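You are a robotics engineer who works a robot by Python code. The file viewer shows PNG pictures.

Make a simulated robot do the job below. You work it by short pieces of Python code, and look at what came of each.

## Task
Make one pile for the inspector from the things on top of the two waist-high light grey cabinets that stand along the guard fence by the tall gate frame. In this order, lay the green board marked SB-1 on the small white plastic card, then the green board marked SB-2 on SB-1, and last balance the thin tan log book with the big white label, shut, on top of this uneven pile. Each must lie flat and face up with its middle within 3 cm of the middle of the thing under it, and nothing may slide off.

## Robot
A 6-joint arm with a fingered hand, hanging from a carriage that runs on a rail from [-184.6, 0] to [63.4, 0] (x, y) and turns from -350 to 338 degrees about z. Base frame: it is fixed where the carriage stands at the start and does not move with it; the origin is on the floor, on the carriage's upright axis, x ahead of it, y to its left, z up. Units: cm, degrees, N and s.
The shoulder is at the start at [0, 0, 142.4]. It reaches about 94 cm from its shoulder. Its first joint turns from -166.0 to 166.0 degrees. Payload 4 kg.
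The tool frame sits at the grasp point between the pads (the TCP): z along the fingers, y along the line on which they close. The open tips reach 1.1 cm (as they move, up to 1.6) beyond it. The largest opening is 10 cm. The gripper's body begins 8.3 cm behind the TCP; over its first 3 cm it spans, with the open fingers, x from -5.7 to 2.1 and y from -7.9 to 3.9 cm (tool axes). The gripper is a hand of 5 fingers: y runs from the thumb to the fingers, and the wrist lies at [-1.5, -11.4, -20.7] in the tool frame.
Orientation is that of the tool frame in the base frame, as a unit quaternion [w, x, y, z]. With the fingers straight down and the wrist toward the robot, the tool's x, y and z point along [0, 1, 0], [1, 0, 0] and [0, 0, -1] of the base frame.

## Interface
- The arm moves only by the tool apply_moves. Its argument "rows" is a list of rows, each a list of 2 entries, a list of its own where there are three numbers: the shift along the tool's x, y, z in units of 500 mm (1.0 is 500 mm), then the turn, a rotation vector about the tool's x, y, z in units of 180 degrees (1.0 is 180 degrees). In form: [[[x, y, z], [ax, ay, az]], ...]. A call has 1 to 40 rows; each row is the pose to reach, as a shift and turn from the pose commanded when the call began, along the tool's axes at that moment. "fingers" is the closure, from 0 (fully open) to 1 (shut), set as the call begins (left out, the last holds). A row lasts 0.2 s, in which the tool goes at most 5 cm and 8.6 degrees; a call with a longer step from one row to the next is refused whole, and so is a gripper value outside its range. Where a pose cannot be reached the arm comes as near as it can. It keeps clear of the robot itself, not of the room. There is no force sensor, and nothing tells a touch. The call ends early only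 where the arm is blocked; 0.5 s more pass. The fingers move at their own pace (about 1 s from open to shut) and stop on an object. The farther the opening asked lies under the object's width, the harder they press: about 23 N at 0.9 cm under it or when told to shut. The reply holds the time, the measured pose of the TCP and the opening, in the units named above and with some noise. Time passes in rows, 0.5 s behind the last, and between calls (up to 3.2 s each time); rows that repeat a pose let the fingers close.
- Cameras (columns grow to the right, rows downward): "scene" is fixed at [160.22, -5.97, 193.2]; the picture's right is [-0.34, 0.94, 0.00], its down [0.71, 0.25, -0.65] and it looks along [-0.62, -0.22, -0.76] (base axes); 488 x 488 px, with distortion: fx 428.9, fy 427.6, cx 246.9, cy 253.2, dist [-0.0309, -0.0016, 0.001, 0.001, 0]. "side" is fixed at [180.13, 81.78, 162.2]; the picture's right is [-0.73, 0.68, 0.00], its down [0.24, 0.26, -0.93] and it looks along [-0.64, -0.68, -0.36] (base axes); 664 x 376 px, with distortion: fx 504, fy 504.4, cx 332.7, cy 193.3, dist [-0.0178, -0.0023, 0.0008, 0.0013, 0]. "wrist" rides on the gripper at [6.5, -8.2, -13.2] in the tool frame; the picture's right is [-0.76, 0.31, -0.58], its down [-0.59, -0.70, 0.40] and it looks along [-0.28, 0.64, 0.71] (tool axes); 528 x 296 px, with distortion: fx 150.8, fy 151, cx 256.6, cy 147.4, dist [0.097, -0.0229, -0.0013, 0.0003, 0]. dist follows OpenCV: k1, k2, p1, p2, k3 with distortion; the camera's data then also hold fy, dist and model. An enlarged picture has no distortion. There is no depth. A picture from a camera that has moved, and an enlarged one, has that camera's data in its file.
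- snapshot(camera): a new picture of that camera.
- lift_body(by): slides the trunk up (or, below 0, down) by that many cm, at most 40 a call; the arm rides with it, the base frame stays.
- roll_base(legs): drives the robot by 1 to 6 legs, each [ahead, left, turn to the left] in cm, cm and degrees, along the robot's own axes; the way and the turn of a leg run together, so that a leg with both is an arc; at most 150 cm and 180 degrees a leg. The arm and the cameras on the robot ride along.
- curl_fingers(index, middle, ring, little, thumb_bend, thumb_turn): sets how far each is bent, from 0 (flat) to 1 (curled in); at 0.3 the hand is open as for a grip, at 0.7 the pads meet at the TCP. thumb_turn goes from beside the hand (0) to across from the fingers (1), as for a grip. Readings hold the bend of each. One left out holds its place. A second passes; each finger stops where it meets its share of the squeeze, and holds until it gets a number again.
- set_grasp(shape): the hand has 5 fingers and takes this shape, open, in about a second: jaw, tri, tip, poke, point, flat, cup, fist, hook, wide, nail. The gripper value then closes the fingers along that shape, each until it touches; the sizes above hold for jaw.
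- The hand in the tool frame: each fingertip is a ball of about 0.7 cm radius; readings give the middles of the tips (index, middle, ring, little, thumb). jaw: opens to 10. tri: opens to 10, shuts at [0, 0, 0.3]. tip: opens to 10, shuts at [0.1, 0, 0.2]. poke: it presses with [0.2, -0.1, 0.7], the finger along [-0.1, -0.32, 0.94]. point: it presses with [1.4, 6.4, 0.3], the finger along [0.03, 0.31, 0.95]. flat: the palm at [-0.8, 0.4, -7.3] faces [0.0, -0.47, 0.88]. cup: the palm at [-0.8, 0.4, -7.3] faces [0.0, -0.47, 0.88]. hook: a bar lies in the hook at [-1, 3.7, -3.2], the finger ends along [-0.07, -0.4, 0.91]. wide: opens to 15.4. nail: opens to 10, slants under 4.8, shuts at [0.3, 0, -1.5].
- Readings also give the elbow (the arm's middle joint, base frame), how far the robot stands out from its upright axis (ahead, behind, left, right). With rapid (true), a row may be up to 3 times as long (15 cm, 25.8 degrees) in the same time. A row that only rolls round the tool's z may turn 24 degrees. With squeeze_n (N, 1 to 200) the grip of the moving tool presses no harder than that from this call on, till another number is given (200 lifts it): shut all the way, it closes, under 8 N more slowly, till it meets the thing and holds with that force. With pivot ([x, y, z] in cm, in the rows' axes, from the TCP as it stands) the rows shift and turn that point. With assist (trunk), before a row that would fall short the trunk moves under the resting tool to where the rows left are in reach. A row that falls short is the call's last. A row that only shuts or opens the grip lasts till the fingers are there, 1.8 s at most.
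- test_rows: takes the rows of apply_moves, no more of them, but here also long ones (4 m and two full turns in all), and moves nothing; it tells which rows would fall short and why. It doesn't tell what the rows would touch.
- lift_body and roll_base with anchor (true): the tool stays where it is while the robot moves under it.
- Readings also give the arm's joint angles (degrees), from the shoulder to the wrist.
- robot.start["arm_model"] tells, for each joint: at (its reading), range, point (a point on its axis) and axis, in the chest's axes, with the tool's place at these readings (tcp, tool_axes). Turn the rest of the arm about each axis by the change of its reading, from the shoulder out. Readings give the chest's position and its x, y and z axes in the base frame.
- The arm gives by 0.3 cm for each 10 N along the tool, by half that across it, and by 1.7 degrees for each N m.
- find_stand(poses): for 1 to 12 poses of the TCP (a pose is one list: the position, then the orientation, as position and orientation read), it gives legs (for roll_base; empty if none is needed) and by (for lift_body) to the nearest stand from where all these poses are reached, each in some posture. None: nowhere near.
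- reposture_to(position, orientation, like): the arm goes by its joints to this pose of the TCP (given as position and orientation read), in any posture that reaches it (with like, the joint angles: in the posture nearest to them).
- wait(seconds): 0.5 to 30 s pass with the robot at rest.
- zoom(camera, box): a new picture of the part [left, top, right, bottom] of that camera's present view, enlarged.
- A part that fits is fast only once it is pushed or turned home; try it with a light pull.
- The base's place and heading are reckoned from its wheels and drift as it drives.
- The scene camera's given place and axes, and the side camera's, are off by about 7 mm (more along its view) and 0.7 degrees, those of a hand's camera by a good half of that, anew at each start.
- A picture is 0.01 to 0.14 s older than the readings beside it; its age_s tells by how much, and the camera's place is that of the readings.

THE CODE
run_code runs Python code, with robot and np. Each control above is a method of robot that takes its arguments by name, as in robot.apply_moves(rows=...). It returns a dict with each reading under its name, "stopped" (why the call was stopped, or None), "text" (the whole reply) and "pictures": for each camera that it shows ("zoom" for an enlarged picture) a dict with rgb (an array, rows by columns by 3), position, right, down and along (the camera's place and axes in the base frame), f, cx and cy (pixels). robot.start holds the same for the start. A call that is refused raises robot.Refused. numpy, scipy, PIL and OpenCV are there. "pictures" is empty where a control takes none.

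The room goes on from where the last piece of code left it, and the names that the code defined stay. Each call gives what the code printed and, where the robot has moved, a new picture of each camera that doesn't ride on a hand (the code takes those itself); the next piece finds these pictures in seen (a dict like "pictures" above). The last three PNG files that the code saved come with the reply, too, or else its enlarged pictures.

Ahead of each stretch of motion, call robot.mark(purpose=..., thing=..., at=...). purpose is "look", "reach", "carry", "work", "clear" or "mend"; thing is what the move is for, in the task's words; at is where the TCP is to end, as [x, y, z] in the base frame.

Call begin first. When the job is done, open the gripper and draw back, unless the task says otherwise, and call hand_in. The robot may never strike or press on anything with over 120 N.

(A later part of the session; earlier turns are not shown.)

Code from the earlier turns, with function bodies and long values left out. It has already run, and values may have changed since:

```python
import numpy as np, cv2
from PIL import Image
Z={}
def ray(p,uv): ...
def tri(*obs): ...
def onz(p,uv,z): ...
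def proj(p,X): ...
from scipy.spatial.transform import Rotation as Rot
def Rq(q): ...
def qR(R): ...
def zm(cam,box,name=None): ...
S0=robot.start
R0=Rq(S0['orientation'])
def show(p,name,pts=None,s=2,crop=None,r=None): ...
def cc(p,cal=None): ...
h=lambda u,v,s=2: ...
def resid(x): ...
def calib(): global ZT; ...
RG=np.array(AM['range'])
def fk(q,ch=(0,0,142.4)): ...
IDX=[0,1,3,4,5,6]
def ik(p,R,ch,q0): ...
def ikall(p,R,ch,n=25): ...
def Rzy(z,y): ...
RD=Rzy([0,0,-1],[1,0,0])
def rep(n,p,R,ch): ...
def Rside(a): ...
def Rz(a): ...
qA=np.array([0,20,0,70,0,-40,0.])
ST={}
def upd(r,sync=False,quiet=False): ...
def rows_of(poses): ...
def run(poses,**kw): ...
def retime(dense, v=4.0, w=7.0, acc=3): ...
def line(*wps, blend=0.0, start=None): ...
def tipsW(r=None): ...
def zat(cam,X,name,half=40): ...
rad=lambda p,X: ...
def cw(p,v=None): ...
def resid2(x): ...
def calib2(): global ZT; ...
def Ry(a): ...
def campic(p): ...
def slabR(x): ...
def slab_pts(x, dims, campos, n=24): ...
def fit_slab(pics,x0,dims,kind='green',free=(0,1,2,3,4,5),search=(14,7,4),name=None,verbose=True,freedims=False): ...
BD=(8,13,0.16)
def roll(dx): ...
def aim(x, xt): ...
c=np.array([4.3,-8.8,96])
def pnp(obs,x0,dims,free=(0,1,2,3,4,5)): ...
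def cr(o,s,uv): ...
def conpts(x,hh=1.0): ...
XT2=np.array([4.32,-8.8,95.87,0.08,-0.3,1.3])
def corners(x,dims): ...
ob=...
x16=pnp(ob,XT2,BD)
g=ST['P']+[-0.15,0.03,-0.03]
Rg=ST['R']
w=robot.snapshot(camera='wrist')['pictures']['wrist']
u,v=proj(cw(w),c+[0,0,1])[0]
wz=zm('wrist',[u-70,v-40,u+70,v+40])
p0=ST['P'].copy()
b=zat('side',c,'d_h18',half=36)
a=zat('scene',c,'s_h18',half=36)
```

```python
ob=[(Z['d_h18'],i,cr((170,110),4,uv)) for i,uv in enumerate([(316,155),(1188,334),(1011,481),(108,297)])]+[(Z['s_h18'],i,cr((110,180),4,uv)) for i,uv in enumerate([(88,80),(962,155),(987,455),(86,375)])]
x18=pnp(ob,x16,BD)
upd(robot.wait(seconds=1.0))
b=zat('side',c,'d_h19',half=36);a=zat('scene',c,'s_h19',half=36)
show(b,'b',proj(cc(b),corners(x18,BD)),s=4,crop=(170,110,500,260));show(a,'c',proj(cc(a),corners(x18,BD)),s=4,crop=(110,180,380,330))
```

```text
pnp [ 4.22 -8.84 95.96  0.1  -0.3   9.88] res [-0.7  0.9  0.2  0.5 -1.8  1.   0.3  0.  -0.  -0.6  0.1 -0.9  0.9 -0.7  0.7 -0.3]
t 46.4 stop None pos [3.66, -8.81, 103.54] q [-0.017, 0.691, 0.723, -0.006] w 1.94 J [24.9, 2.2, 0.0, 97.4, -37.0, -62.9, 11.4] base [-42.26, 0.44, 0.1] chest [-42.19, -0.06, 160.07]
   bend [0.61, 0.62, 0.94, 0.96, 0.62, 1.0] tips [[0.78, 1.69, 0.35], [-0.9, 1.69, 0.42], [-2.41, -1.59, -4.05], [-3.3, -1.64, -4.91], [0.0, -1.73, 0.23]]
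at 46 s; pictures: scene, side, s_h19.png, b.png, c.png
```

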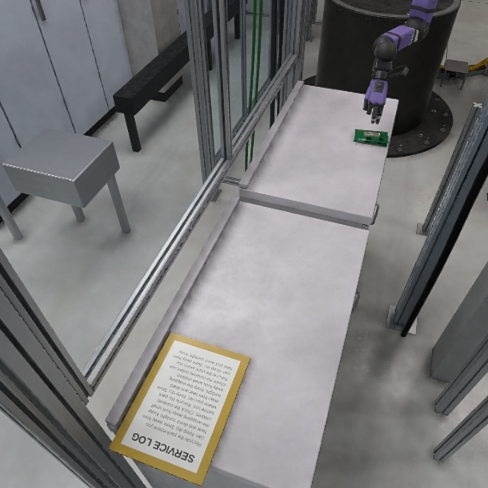

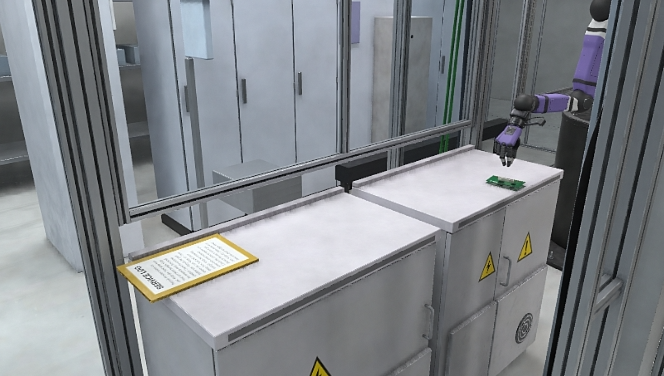

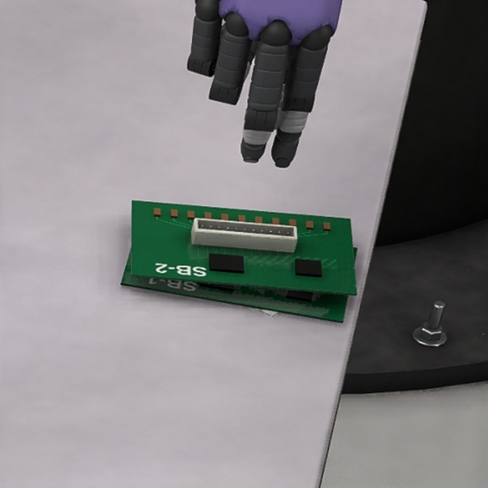

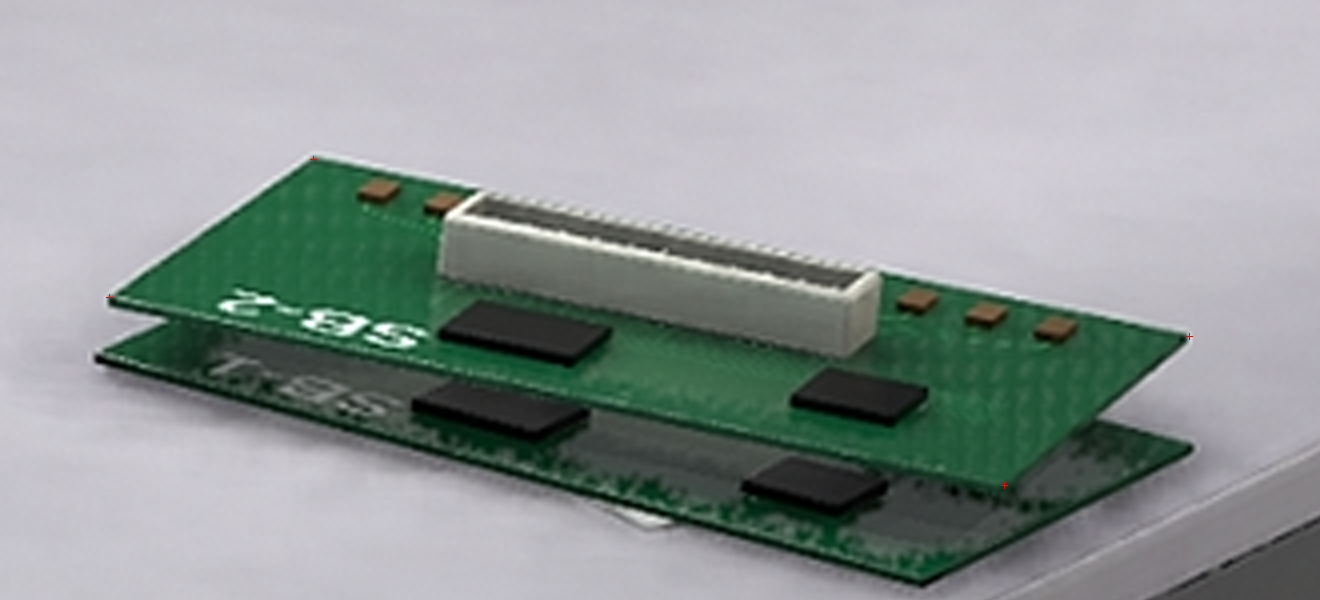

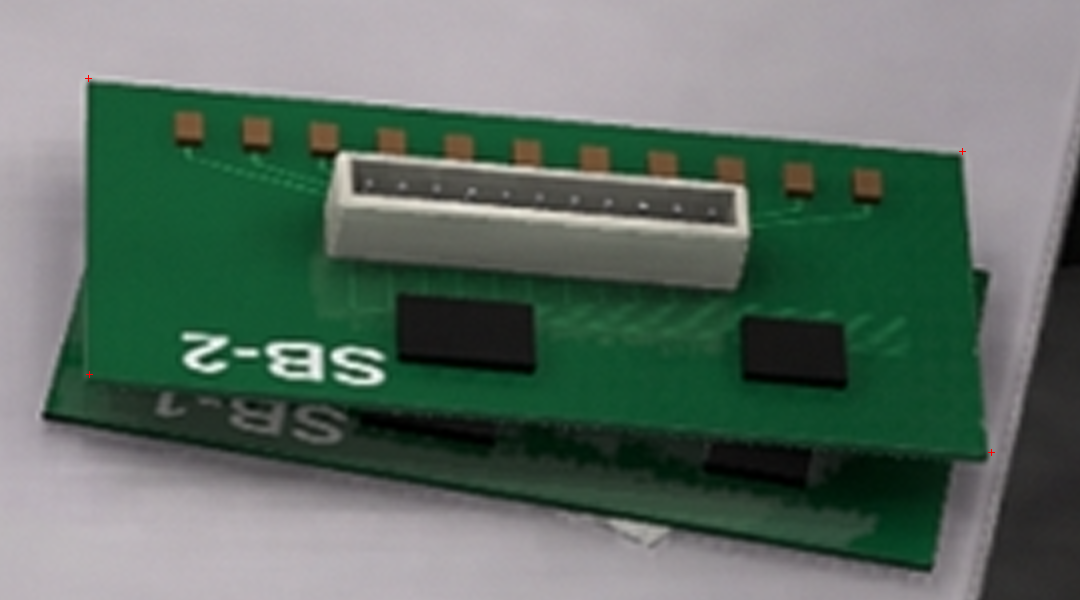

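```python
XP2=x18.copy()
robot.mark(purpose='reach',thing='tan log book',at=[116.5,-30,96])
r=roll(63.2-ST['r']['chest position'][0])
r=upd(robot.curl_fingers(index=0.21,middle=0.15,ring=0.21,little=0.25,thumb_bend=1.0,thumb_turn=1.0))
print(r['text'])
c=np.array(r['position'])+[0,0,4];b=zat('side',c,'d_h20');show(b,'b');a=zat('scene',c,'s_h20');
BK=(31,22,0.75)
a=zm('scene',[100,320,268,488],'s_l20');b=zm('side',[105,215,275,315],'d_l20')
xb=fit_slab([a,b],[126.9,-33.94,95.24,0,0,0],BK,kind='tan',freedims=True,name='a')
p=cc(Z['d_h0'])
for n,uv in dict(mcp=(628,345),pip=(580,495),dip=(541,583),tip=(522,636)).items():
    o,d=ray(p,h(*uv));X=o+d*(5.2-o[1])/d[1];print(n,R0.T@(X-S0['position']))
```

```text
t 51.8 stop None pos [108.07, -8.89, 103.57] q [-0.016, 0.692, 0.721, -0.006] w 1.94 J [24.9, 2.2, 0.0, 97.4, -37.0, -63.0, 11.4] base [62.19, 0.08, -0.0] chest [62.25, 0.03, 159.94]
   bend [0.61, 0.62, 0.94, 0.96, 0.62, 1.0] tips [[0.78, 1.69, 0.35], [-0.9, 1.69, 0.42], [-2.41, -1.59, -4.05], [-3.3, -1.64, -4.91], [0.0, -1.73, 0.23]]
t 53.1 stop None pos [108.11, -8.89, 103.58] q [-0.016, 0.692, 0.721, -0.006] w 0.99 J [24.9, 2.2, 0.0, 97.4, -37.0, -62.9, 11.4] base [62.21, 0.08, -0.0] chest [62.28, 0.03, 159.94]
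   bend [0.49, 0.46, 0.86, 0.91, 0.81, 1.0] tips [[0.56, 2.99, 0.5], [-1.0, 3.49, 0.7], [-2.58, -1.01, -2.77], [-3.59, -1.37, -4.14], [0.59, 1.68, -1.59]]
t: 53.1
position: [108.11, -8.89, 103.58]
orientation: [-0.016, 0.692, 0.721, -0.006]
gripper_width: 0.99
shape: fingers
bend: [0.49, 0.46, 0.86, 0.91, 0.81, 1.0]
fingertips: [[0.56, 2.99, 0.5], [-1.0, 3.49, 0.7], [-2.58, -1.01, -2.77], [-3.59, -1.37, -4.14], [0.59, 1.68, -1.59]]
joint angles: [24.9, 2.2, 0.0, 97.4, -37.0, -62.9, 11.4]
elbow: [67.1, -2.11, 123.07]
trunk travel left (down, up): [-55.3, 4.7]
robot x, y, heading: [62.21, 0.08, -0.0]
stands out: [52.0, 9.4, 9.4, 17.6]
chest position: [62.28, 0.03, 159.94]
chest axes: [[1.0, 0.0002, 0.0], [-0.0002, 1.0, 0.0], [0.0, 0.0, 1.0]]
fit [126.88 -34.21  95.2    0.15  -0.01  -0.11] dims [31.16 22.65  0.75] n 192 med 0.15
mcp [ 0.82  2.26 -7.33]
pip [ 0.82  3.79 -3.58]
dip [ 0.82  5.24 -1.49]
tip [ 0.82  5.88 -0.18]
at 53 s; pictures: scene, side, s_l20.png, d_l20.png, a.png
```

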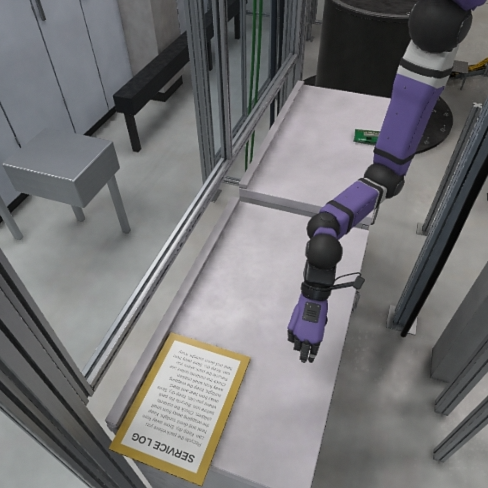

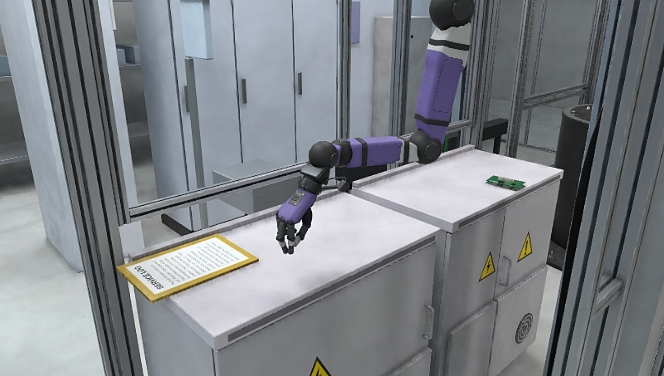

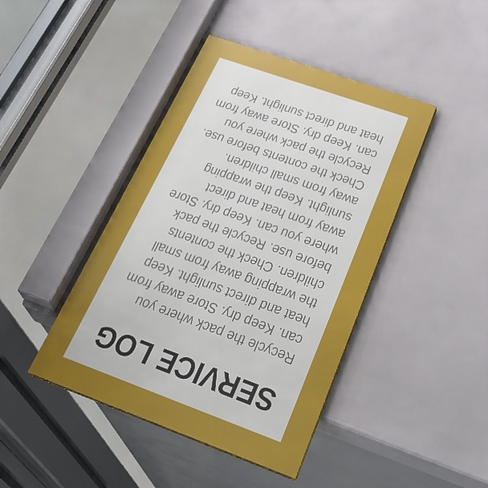

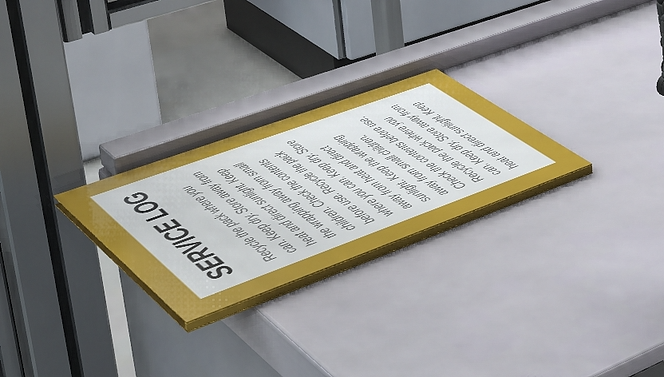

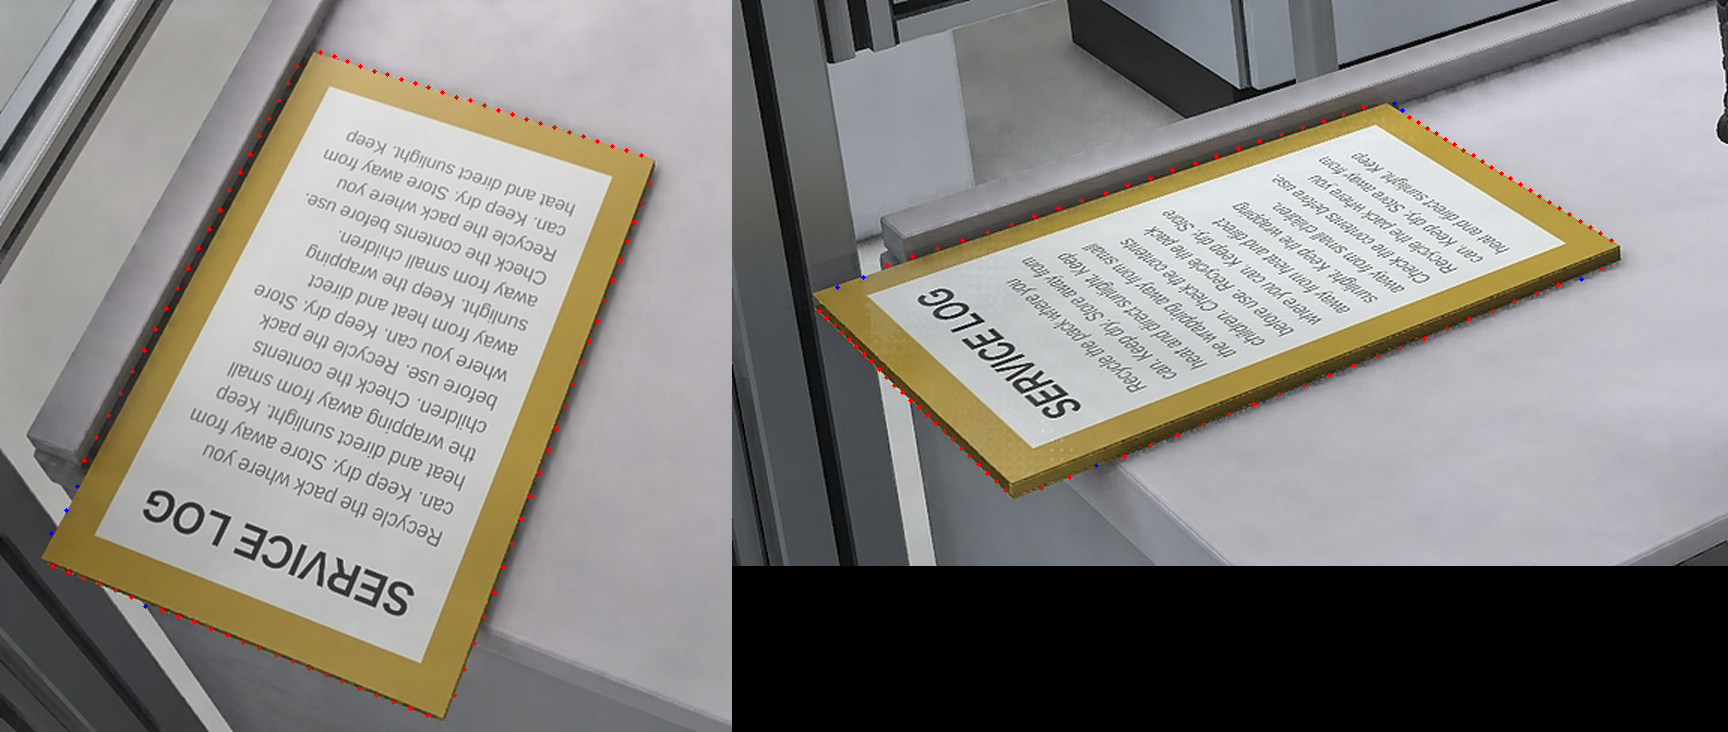

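View /workdir/runs/start0/b.png

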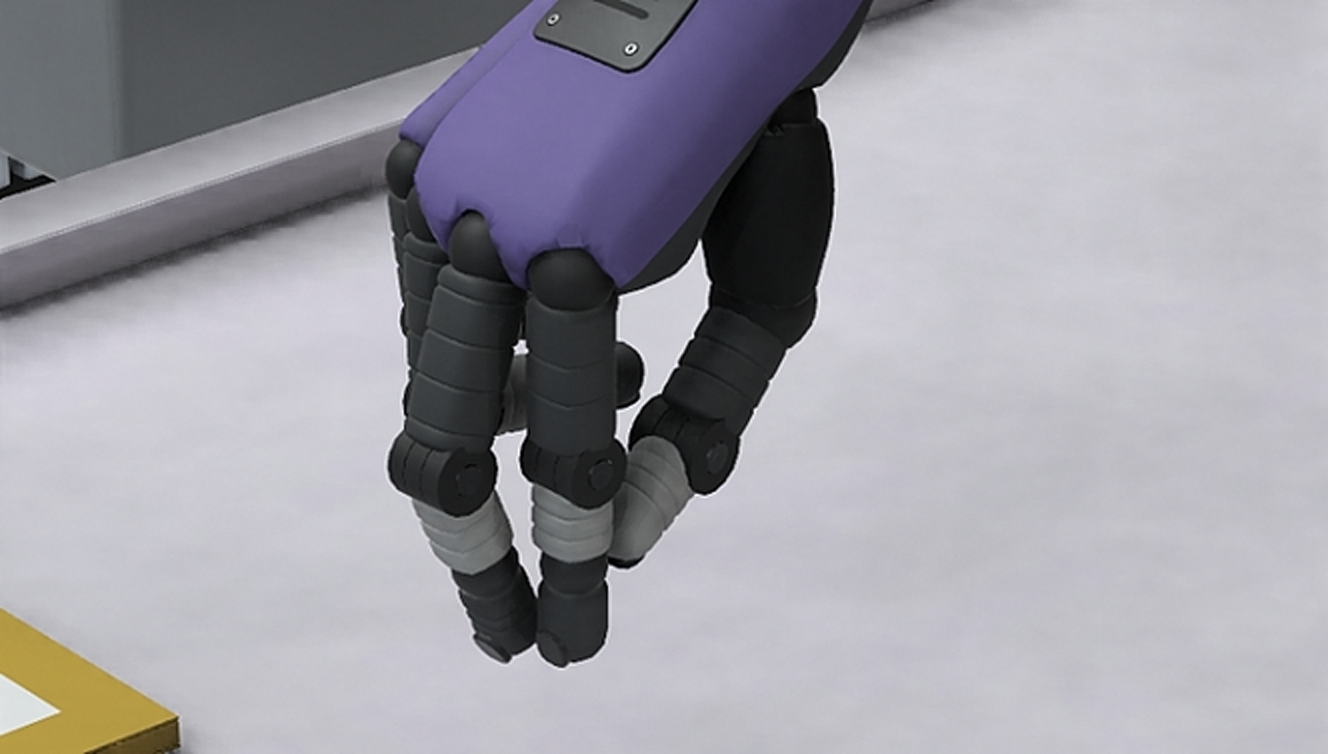

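```python
r=ST['r'];ST['P']=np.array(r['position'])-[0.05,0.05,-0.05]
RDG=Rz(-10)@RD
ch=np.array(r['chest position'])
for p in ([116.5,-29.1,98.5],[116.5,-29.1,95.0],[102,-15,95],[86,-1.4,95],[84,-1.4,95]):
    q,e=ik(np.array(p),RDG,ch,qA);print(p,q.round(0),round(e,2),fk(q,ch)[2][5].round(1))
poses=retime(line((np.array([116.5,-29.1,99.0]),RDG)),v=3.6)
print(robot.test_rows(rows=rows_of(poses))['text'])
r=run(poses)
```

```text
[116.5, -29.1, 98.5] [ 37.  27.   0.  52. -22. -44.  -6.] 0.0 [105.  -28.6 119.2]
[116.5, -29.1, 95.0] [ 37.  30.   0.  41. -19. -35. -10.] 0.0 [105.  -28.6 115.7]
[102, -15, 95] [ 32.  -6.   0.  90. -20. -48.  -3.] 0.0 [ 90.5 -14.5 115.7]
[86, -1.4, 95] [ -1. -36.   0. 111.   9. -39.   4.] 0.0 [ 74.5  -0.9 115.7]
[84, -1.4, 95] [ -1. -38.   0. 112.   8. -37.   4.] 0.0 [ 72.5  -0.9 115.7]
every row is in reach
fingertips at the last pose, as now bent (base frame): [[119.7, -29.0, 98.5], [119.9, -30.6, 98.3], [115.2, -31.4, 101.8], [114.7, -32.4, 103.1], [118.4, -28.7, 100.6]]
t 55.4 stop None pos [116.58, -29.11, 98.98] q [0.002, 0.767, 0.642, 0.003] w 2.55 J [37.3, 26.9, 0.0, 53.6, -22.8, -44.0, -5.9] base [62.21, 0.08, -0.0] chest [62.27, 0.04, 159.94]
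   bend [0.3, 0.19, 0.67, 0.71, 1.0, 0.68] tips [[0.65, 5.51, 0.03], [-1.08, 7.41, -0.09], [-2.58, 1.72, -0.77], [-4.04, 1.53, -2.06], [1.6, 2.3, -2.09]]
   cmd [116.5 -29.1  99. ] err [ 0.08 -0.01 -0.02] rot err [ 0.05 -0.41 -0.14]
at 55 s; pictures: scene, side
```

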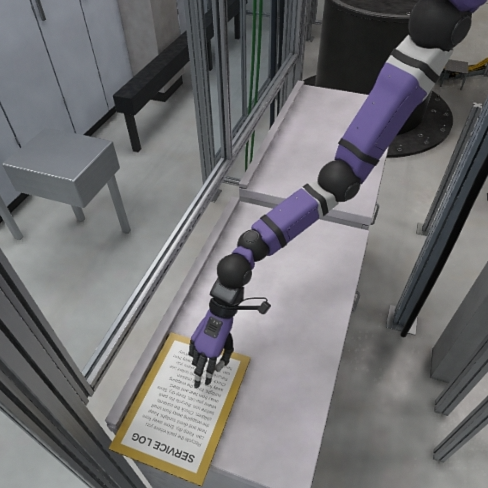

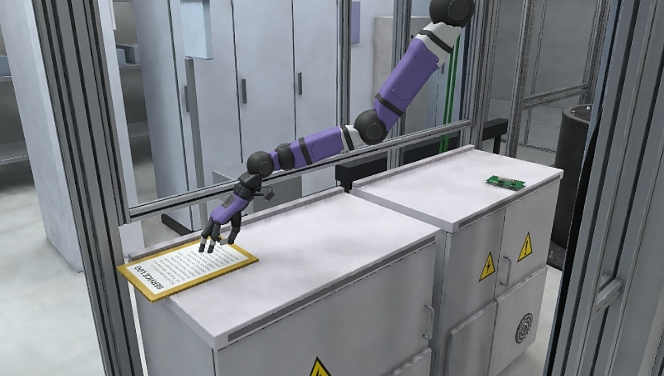

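```python
c=np.array(r['position'])+[3,0,4];b=zat('side',c,'d_h21',half=50);T=tipsW();show(b,'b',proj(cc(b),T))
w=robot.snapshot(camera='wrist')['pictures']['wrist'];u,v=proj(cw(w),T[4])[0]
wz=zm('wrist',[u-80,v-45,u+80,v+45]);show(wz,'a',proj(cw(wz),T))
```

```text
at 55 s; pictures: d_h21.png, b.png, a.png
```

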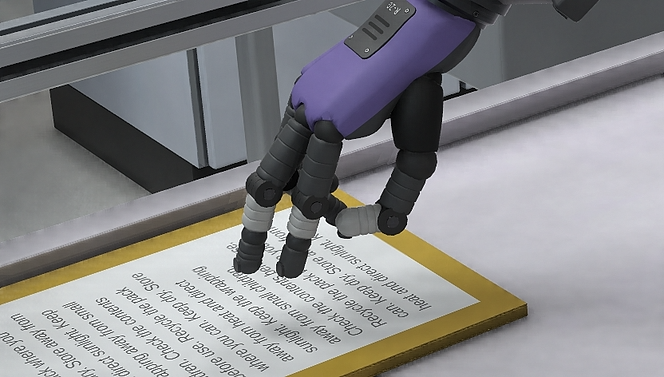

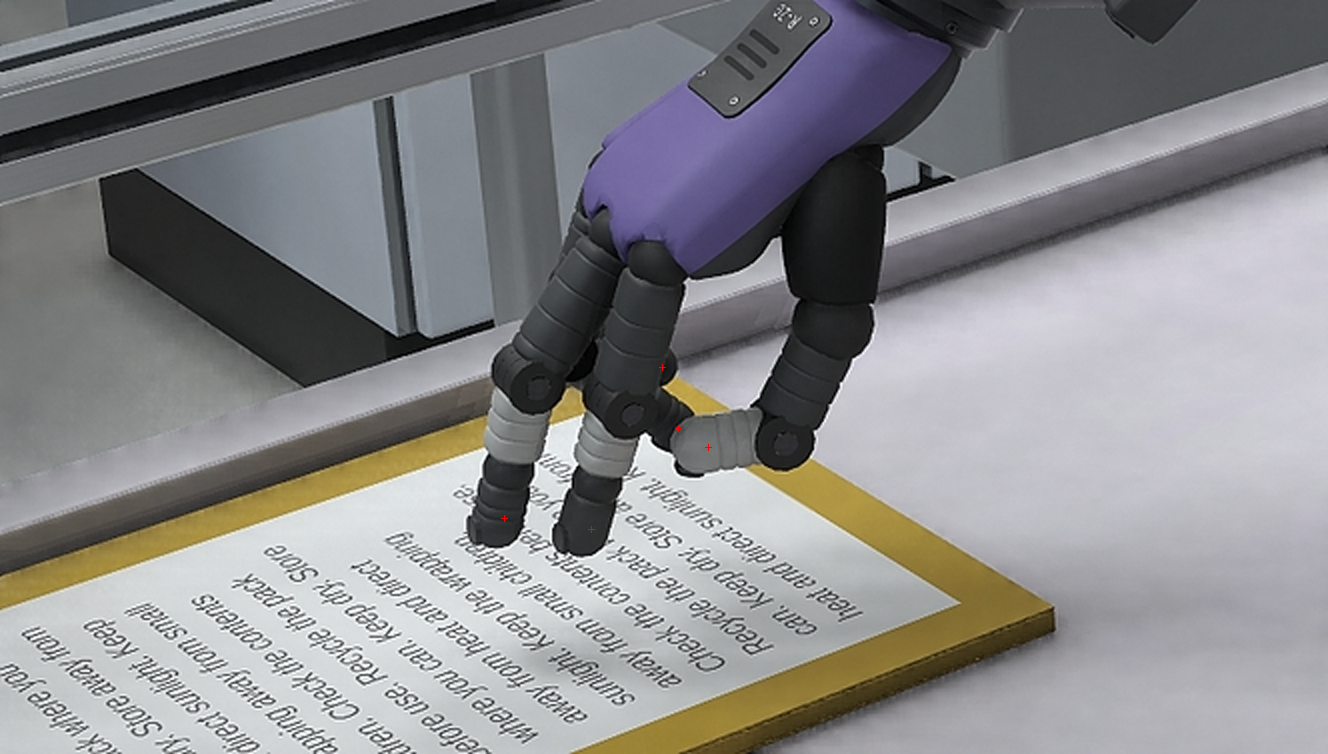

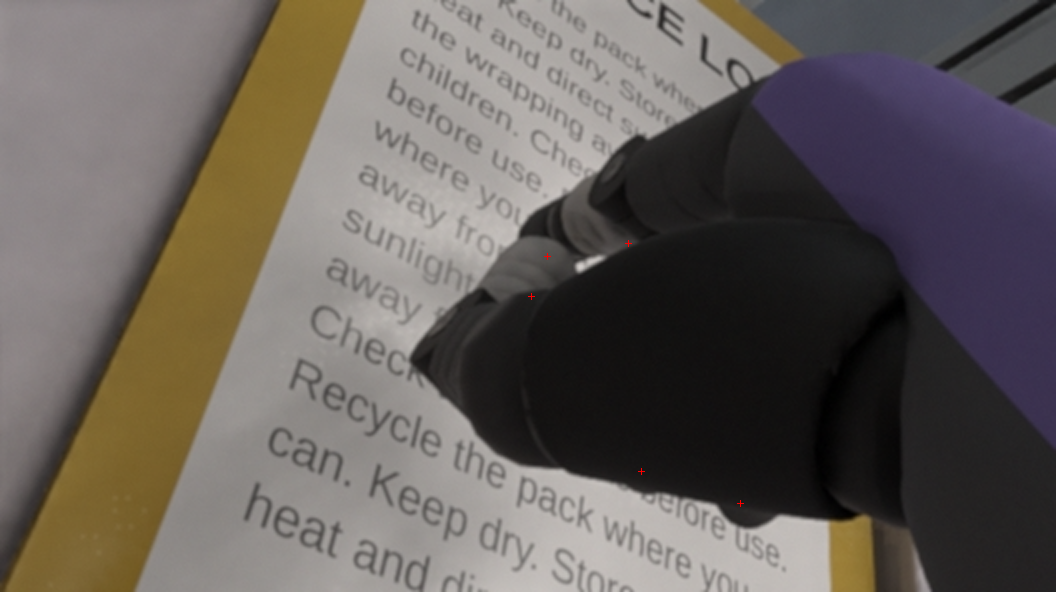

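```python
g=np.array([117.4,-29.2,97.4])
r=run(retime(line((g,RDG)),v=1.0,acc=2),squeeze_n=200)
r=upd(robot.curl_fingers(index=0.3,middle=0.18,ring=0.3,little=0.3))
T=tipsW();print(T)
c=np.array(r['position'])+[3,0,3];b=zat('side',c,'d_h22',half=50);show(b,'b',proj(cc(b),T))
```

```text
t 56.5 stop None pos [117.44, -29.19, 97.46] q [0.003, 0.767, 0.642, 0.002] w 3.3 J [36.3, 29.6, 0.0, 46.2, -20.4, -39.5, -8.0] base [62.21, 0.08, -0.0] chest [62.28, 0.03, 159.94]
   bend [0.21, 0.15, 0.43, 0.5, 1.0, 0.48] tips [[0.73, 6.83, -0.61], [-1.1, 8.24, -0.57], [-2.71, 4.21, -0.25], [-4.1, 3.81, -1.77], [2.14, 2.94, -3.17]]
   cmd [117.4 -29.2  97.4] err [0.04 0.01 0.06] rot err [-0.12 -0.4  -0.14]
t 57.8 stop None pos [117.43, -29.19, 97.46] q [0.003, 0.767, 0.642, 0.002] w 3.8 J [36.3, 29.6, 0.0, 46.3, -20.4, -39.5, -8.0] base [62.21, 0.08, -0.0] chest [62.28, 0.03, 159.94]
   bend [0.31, 0.18, 0.37, 0.39, 1.0, 0.37] tips [[0.61, 5.54, 0.08], [-1.19, 7.71, -0.28], [-2.66, 4.75, 0.2], [-4.16, 4.63, -1.78], [2.88, 3.28, -4.24]]
[[122.99 -29.56  97.42]
 [124.81 -31.72  97.8 ]
 [121.64 -32.65  97.3 ]
 [121.24 -34.1   99.28]
 [121.14 -26.92 101.72]]
at 58 s; pictures: scene, side, d_h22.png, b.png
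```

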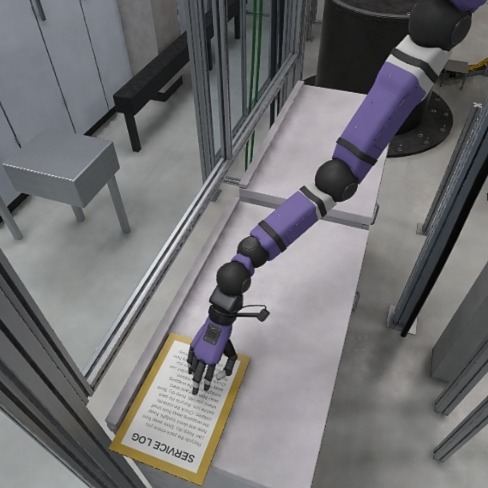

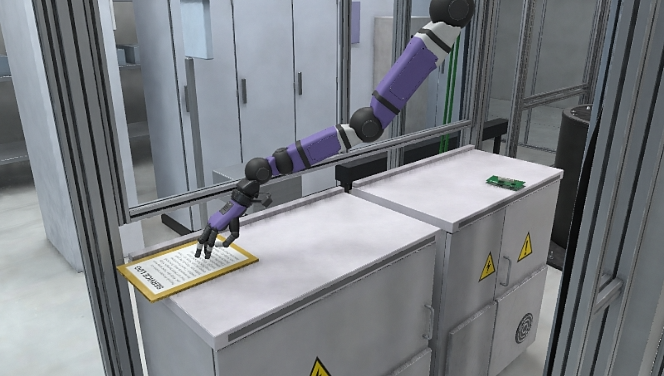

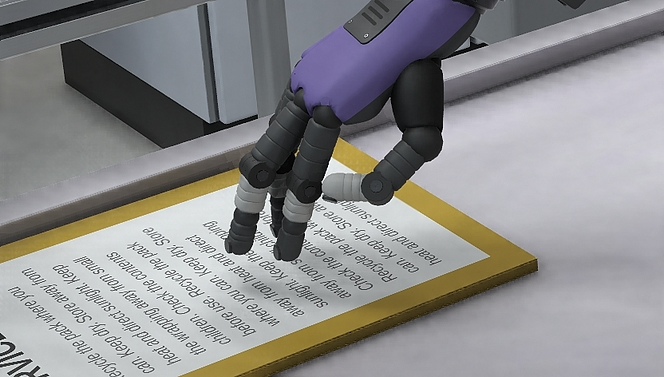

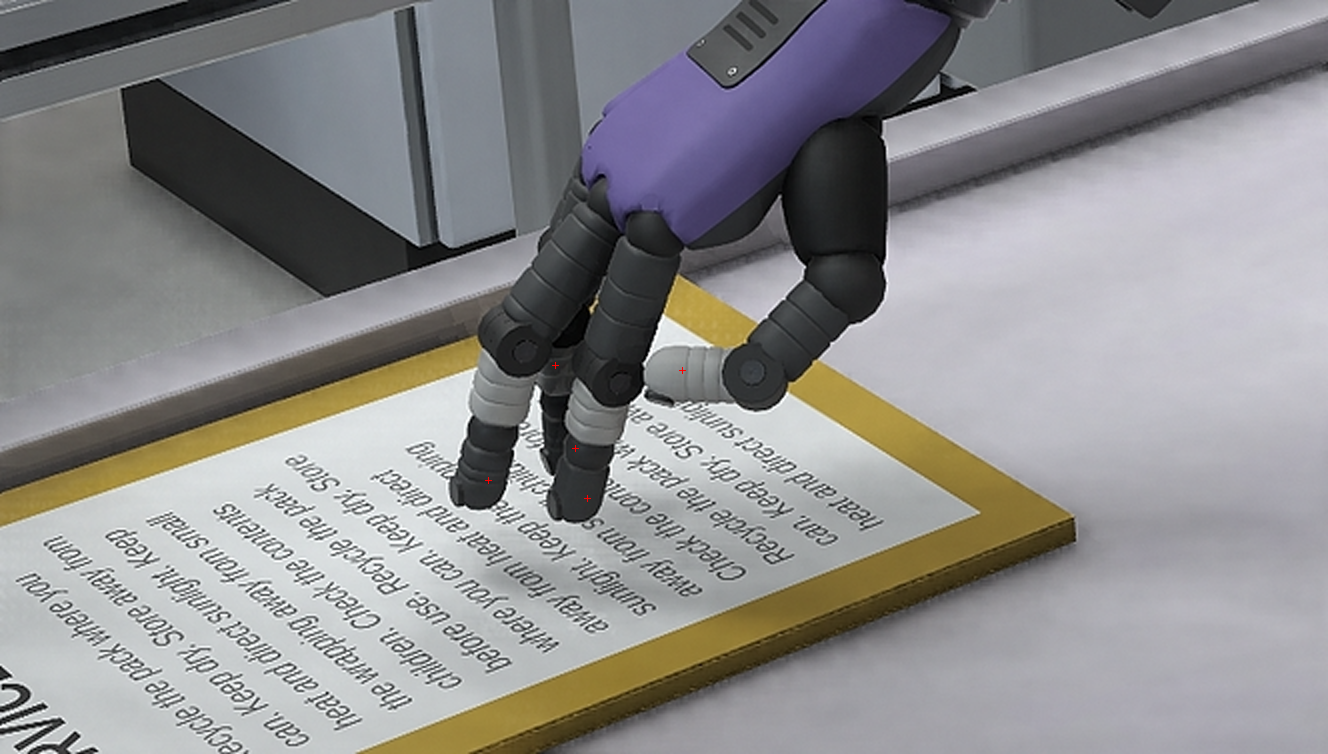

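```python
qB=[120,-50,0,60,-40,45,130]
def marg(q): return np.min(np.minimum(q-RG[:,0],RG[:,1]-q)[IDX])
for a_ in (5,12):
  for psi in (0,10,20):
    for zc in (156,160,164):
      out=[]
      for dx in (15,20,25,30,35):
        R=Rz(psi)@Rside(a_);ch=np.array([-dx,0,zc]);ms=[]
        for p in (np.array([0,0.8,97.7]),np.array([0,0.8,97.0])-7*Rz(psi)@[0,-1,0],np.array([0,0.8,101.])):
            q,e=ik(p,R,ch,qB);ms.append(int(marg(q)) if e<0.05 else -99)
        out.append(f"dx{dx}:{ms}")
      print(a_,psi,zc,' '.join(out))
# cabinet front edge
for k,uv in (('d_h10',(850,577)),('d_h10',(1300,357)),('d_h7',(900,697)),('d_h7',(1240,525))): print(onz(cc(Z[k]),h(*uv),ZT))
for k,uv in (('s_h4',(975,440)),('s_h4',(868,930))): print(onz(cc(Z[k]),h(*uv),ZT))
for k,uv in (('s_h18',(424,10)),('s_h18',(321,480))): print(onz(cc(Z[k]),uv,ZT))
```

```text
5 0 156 dx15:[-99, -99, -99] dx20:[-99, -99, -99] dx25:[-99, 2, -99] dx30:[1, -99, -99] dx35:[8, -99, -99]
5 0 160 dx15:[4, 5, -99] dx20:[5, 8, -99] dx25:[7, -99, 0] dx30:[13, -99, 3] dx35:[-99, -99, -99]
5 0 164 dx15:[12, 16, 5] dx20:[14, -99, 6] dx25:[23, -99, 9] dx30:[-99, -99, 19] dx35:[-99, -99, -99]
5 10 156 dx15:[-99, -99, -99] dx20:[-99, -99, -99] dx25:[-99, 0, -99] dx30:[0, 3, -99] dx35:[3, -99, -99]
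5 10 160 dx15:[4, 5, -99] dx20:[5, 6, -99] dx25:[6, 10, 0] dx30:[9, -99, 1] dx35:[-99, -99, 4]
5 10 164 dx15:[12, 14, 6] dx20:[13, 18, 6] dx25:[16, -99, 8] dx30:[-99, -99, 11] dx35:[-99, -99, -99]
5 20 156 dx15:[-99, -99, -99] dx20:[-99, -99, -99] dx25:[-99, 0, -99] dx30:[0, 1, -99] dx35:[1, 3, -99]
5 20 160 dx15:[5, 5, 0] dx20:[6, 6, 0] dx25:[6, 7, 0] dx30:[7, 10, 1] dx35:[10, -99, 2]
5 20 164 dx15:[12, 13, 6] dx20:[13, 15, 7] dx25:[15, 19, 8] dx30:[18, -99, 9] dx35:[-99, -99, 12]
12 0 156 dx15:[2, 4, -99] dx20:[3, 8, -99] dx25:[6, -99, -99] dx30:[-99, -99, 2] dx35:[-99, -99, -99]
12 0 160 dx15:[10, 15, 3] dx20:[12, -99, 5] dx25:[-99, -99, 8] dx30:[-99, -99, -99] dx35:[-99, -99, -99]
12 0 164 dx15:[20, -99, 11] dx20:[-99, -99, 15] dx25:[-99, -99, -99] dx30:[-99, -99, -99] dx35:[-99, -99, -99]
12 10 156 dx15:[3, 3, -99] dx20:[3, 5, -99] dx25:[5, 9, -99] dx30:[8, -99, 0] dx35:[-99, -99, 4]
12 10 160 dx15:[10, 12, 4] dx20:[12, 20, 5] dx25:[15, -99, 6] dx30:[-99, -99, 10] dx35:[-99, -99, -99]
12 10 164 dx15:[19, -99, 11] dx20:[24, -99, 13] dx25:[-99, -99, 18] dx30:[-99, -99, -99] dx35:[-99, -99, -99]
12 20 156 dx15:[3, 3, -99] dx20:[4, 4, -99] dx25:[5, 6, -99] dx30:[6, 10, 0] dx35:[9, -99, 1]
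12 20 160 dx15:[10, 11, 4] dx20:[12, 14, 5] dx25:[13, 20, 6] dx30:[17, -99, 8] dx35:[-99, -99, 12]
12 20 164 dx15:[19, 25, 12] dx20:[22, -99, 13] dx25:[-99, -99, 15] dx30:[-99, -99, 18] dx35:[-99, -99, -99]
[95.75 -1.11 94.49]
[80.68 -1.26 94.49]
[70.97 -1.3  94.49]
[56.62 -1.65 94.49]
[76.88 -1.41 94.49]
[91.4  -1.34 94.49]
[-29.89  -1.5   94.49]
[23.45 -1.35 94.49]
at 58 s; pictures: none, as the robot has not moved
```

```python
ch=np.array(ST['r']['chest position']);q=np.array(ST['r']['joint angles'])
g0=np.array([118.7,-30.0,95.6]);dv=np.array([86.5,-6.0,0])-[126.9,-33.95,0]
def jac(q):
    J=[]
    p,R,_=fk(q,ch)
    for i in IDX:
        qq=q.copy();qq[i]+=.01;p2,R2,_=fk(qq,ch);J.append(np.r_[p2-p,Rot.from_matrix(R2@R.T).as_rotvec()*30]/np.radians(.01))
    return np.array(J).T
for f in (0,.3,.6,.8,.9,.95,1,1.04):
    q,e=ik(g0+f*dv,RDG,ch,q);print(f,q.round(0),round(e,2),np.linalg.svd(jac(q))[1][-1].round(2),(fk(q,ch)[2][5]-ch).round(1))
robot.mark(purpose='work',thing='tan log book',at=(g0+dv).round(1).tolist())
r=run(retime(line((g0+[0,0,0.8],RDG),(g0,RDG),blend=0.4),v=0.7,acc=2))
T=tipsW();print(T)
c=np.array(r['position'])+[3,0,3];b=zat('side',c,'d_h23',half=50);show(b,'b',proj(cc(b),T))
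```

```text
0 [ 36.  37.   0.  29. -18. -31. -12.] 0.0 3.99 [ 44.9 -29.5 -43.6]
0.3 [ 38.   6.   0.  78. -24. -48.  -4.] 0.0 10.23 [ 32.8 -21.1 -43.6]
0.6 [ 40. -17.   0. 101. -27. -48.  -4.] 0.0 7.04 [ 20.7 -12.8 -43.6]
0.8 [ 44. -32.   0. 110. -27. -43.  -9.] 0.0 4.12 [ 12.6  -7.2 -43.6]
0.9 [ 53. -39.   0. 113. -32. -40. -15.] 0.0 2.0 [  8.5  -4.4 -43.6]
0.95 [ 93. -44.   0. 112. -59. -46. -32.] 0.0 0.0 [  6.5  -3.  -43.6]
1 [-29. -47.   0. 115.  27. -34.  17.] 0.0 0.83 [  4.5  -1.6 -43.6]
1.04 [ 11. -49.   0. 116.  -1. -29.  -1.] 0.0 1.31 [  2.9  -0.5 -43.6]
t 59.3 stop None pos [118.95, -29.85, 95.78] q [0.007, 0.766, 0.643, 0.004] w 3.76 J [35.9, 37.0, 0.0, 29.6, -18.0, -30.2, -11.6] base [62.21, 0.08, -0.0] chest [62.3, 0.03, 159.95]
   bend [0.33, 0.18, 0.3, 0.31, 1.0, 0.38] tips [[0.6, 5.32, 0.08], [-1.19, 7.71, -0.28], [-2.7, 5.67, 0.07], [-4.34, 5.26, -2.1], [2.72, 3.29, -4.4]]
   cmd [118.7 -30.   95.6] err [0.25 0.15 0.18] rot err [-0.32 -0.87  0.02]
[[124.29 -30.18  95.78]
 [126.33 -32.36  96.19]
 [124.07 -33.49  95.81]
 [123.35 -35.02  97.98]
 [122.59 -27.72 100.22]]
at 59 s; pictures: scene, side, d_h23.png, b.png
```

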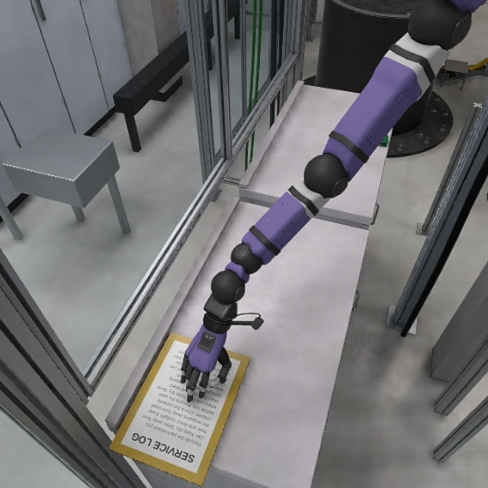

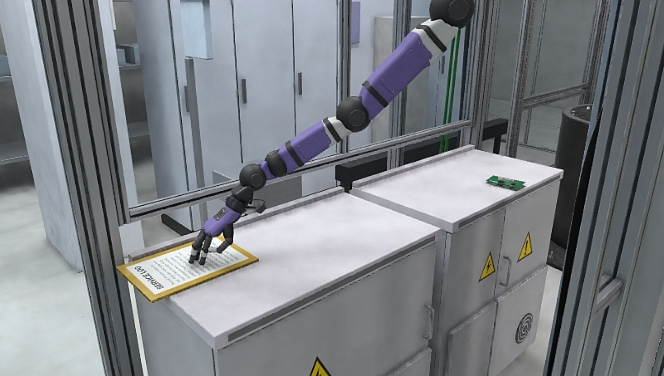

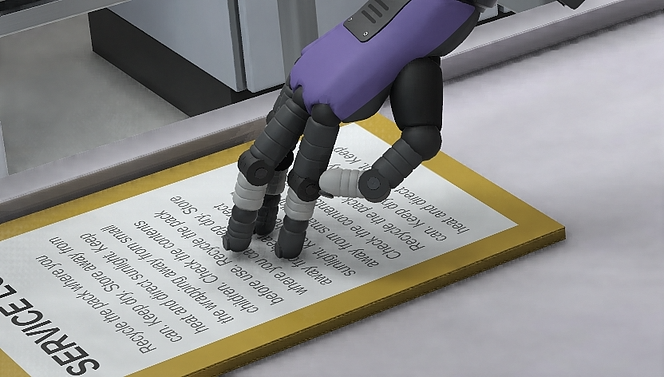

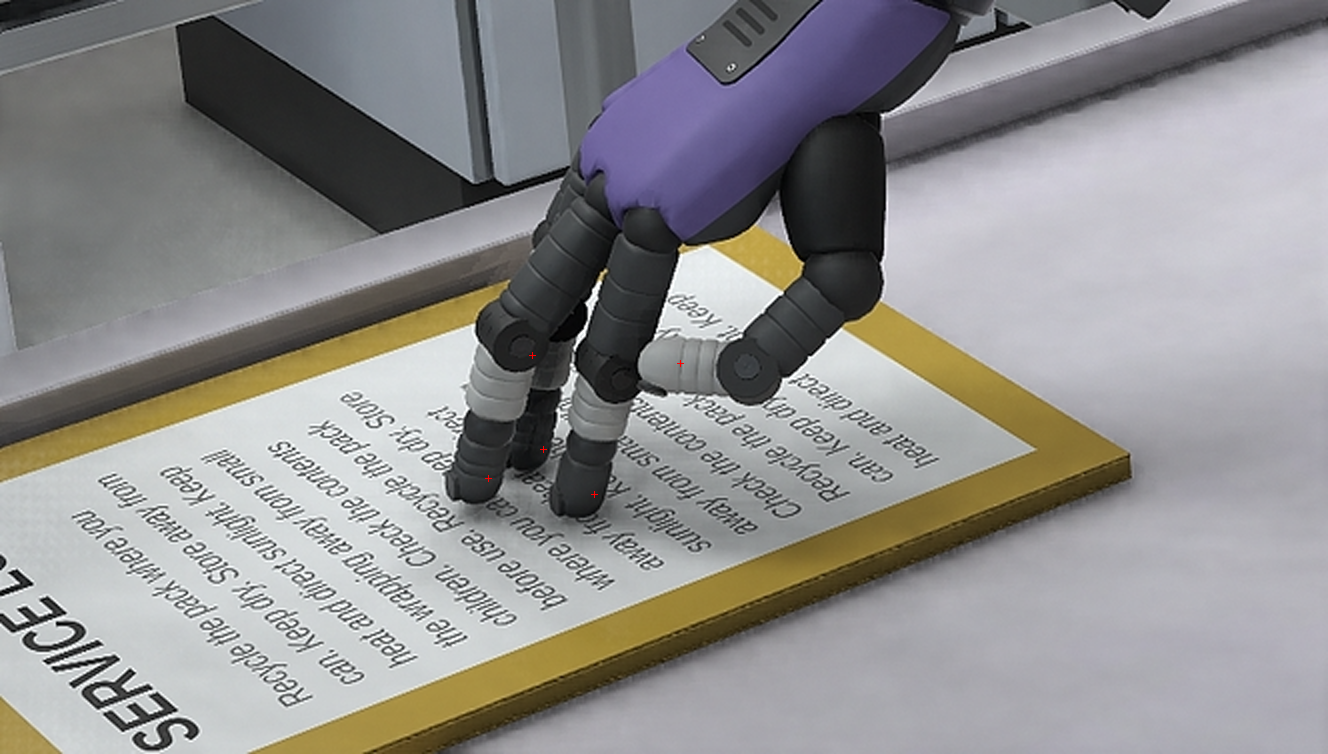

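```python
XB0=np.array([126.9,-33.95,95.22,0,0,0])
dv=np.array([91,-6.2,0])-[126.9,-33.95,0]
g1=g0-[0,0,0.3]
robot.mark(purpose='work',thing='tan log book',at=(g1+dv).round(1).tolist())
r=run([(g1,RDG)]+retime(line((g1+0.25*dv,RDG),start=(g1,RDG)),v=1.8,acc=3))
T=tipsW();print(T)
def bookpics(c,name,hs=95,hd=75):
    return zat('scene',c,'s_'+name,half=hs),zat('side',c,'d_'+name,half=hd)
xe=XB0+np.r_[0.24*dv,0,0,0]
a,b=bookpics(xe[:3],'k1');xb=fit_slab([a,b],xe,BK,kind='tan',free=(0,1,5),search=(25,10,4),name='a')
```

```text
t 61.8 stop None pos [110.07, -23.23, 95.57] q [0.008, 0.767, 0.641, 0.005] w 3.55 J [36.3, 11.3, 0.0, 70.4, -22.2, -44.4, -5.0] base [62.21, 0.08, -0.0] chest [62.3, 0.01, 159.94]
   bend [0.27, 0.18, 0.26, 0.3, 1.0, 0.35] tips [[1.25, 5.94, -0.14], [-1.04, 7.57, -0.32], [-2.77, 6.2, -0.03], [-4.37, 5.28, -2.09], [2.91, 3.38, -4.06]]
   cmd [109.72 -23.06  95.3 ] err [ 0.34 -0.17  0.27] rot err [-0.33 -1.03 -0.23]
[[116.13 -23.05  95.82]
 [117.33 -25.6   96.03]
 [115.68 -27.06  95.72]
 [114.45 -28.46  97.77]
 [113.84 -20.94  99.68]]
fit [138.11 -30.07  95.22   0.     0.    85.81] dims [31.   22.    0.75] n 17 med 0.84
at 62 s; pictures: scene, side, s_k1.png, d_k1.png, a.png
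```

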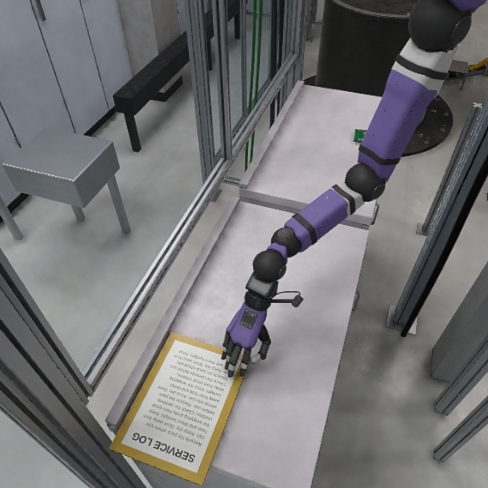

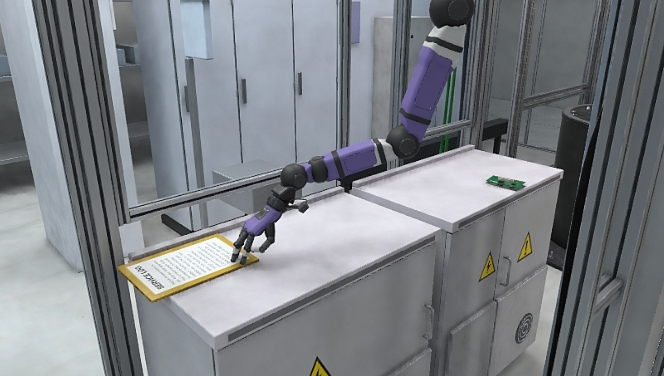

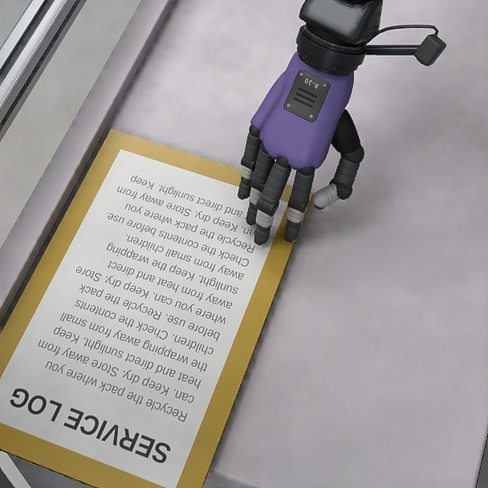

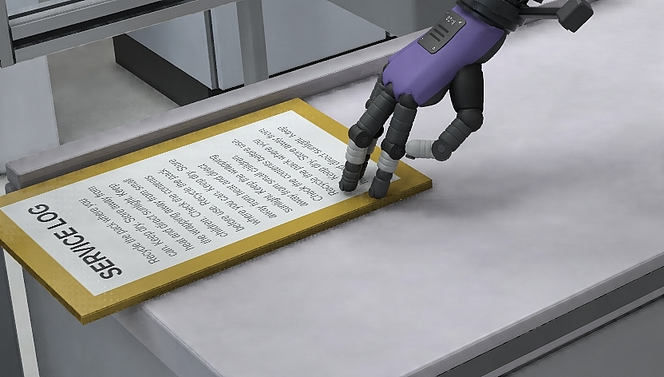

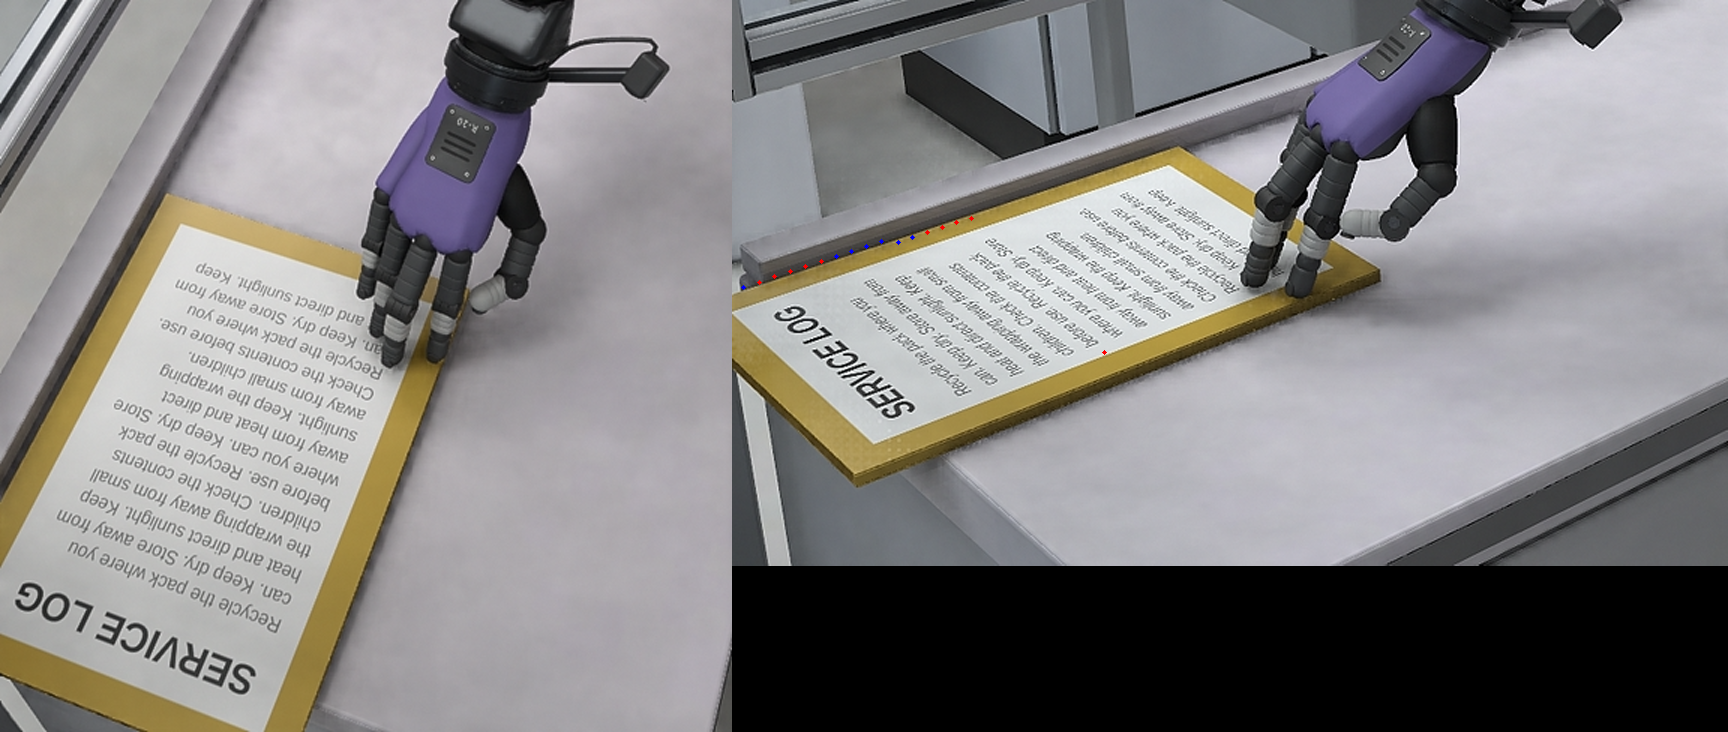

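```python
a=zm('scene',[100,320,268,488],'s_l21');b=zm('side',[105,215,275,315],'d_l21')
for pa,pb in ((Z['s_l20'],Z['d_l20']),(a,b)):
    xb=fit_slab([pa,pb],XB0,BK,kind='tan',free=(0,1,5),search=(6,4))
d=np.abs(a['rgb'].astype(int)-Z['s_l20']['rgb']).sum(2)
Image.fromarray(np.clip(d*2,0,255).astype(np.uint8)).save('a.png')
g=lambda p:cv2.cvtColor(p['rgb'],cv2.COLOR_RGB2GRAY).astype(np.float32)
for box in ((90,310,290,420),(180,90,300,170)):
    s_=np.s_[box[1]:box[3],box[0]:box[2]];print(cv2.phaseCorrelate(g(Z['s_l20'])[s_],g(a)[s_]))
c=tipsW()[:3].mean(0);bb=zat('side',c+[0,0,1],'d_h24',half=30);show(bb,'b')
```

```text
fit [126.95 -33.89  95.22   0.     0.    -0.12] dims [31.   22.    0.75] n 173 med 0.42
fit [126.87 -33.81  95.22   0.     0.    -0.13] dims [31.   22.    0.75] n 155 med 0.37
((1.1727446727396398, -0.8314098289544702), 0.9539679454167684)
((0.8990048970146916, -0.6203268574401548), 0.8748708293835322)
at 62 s; pictures: a.png, d_h24.png, b.png
```

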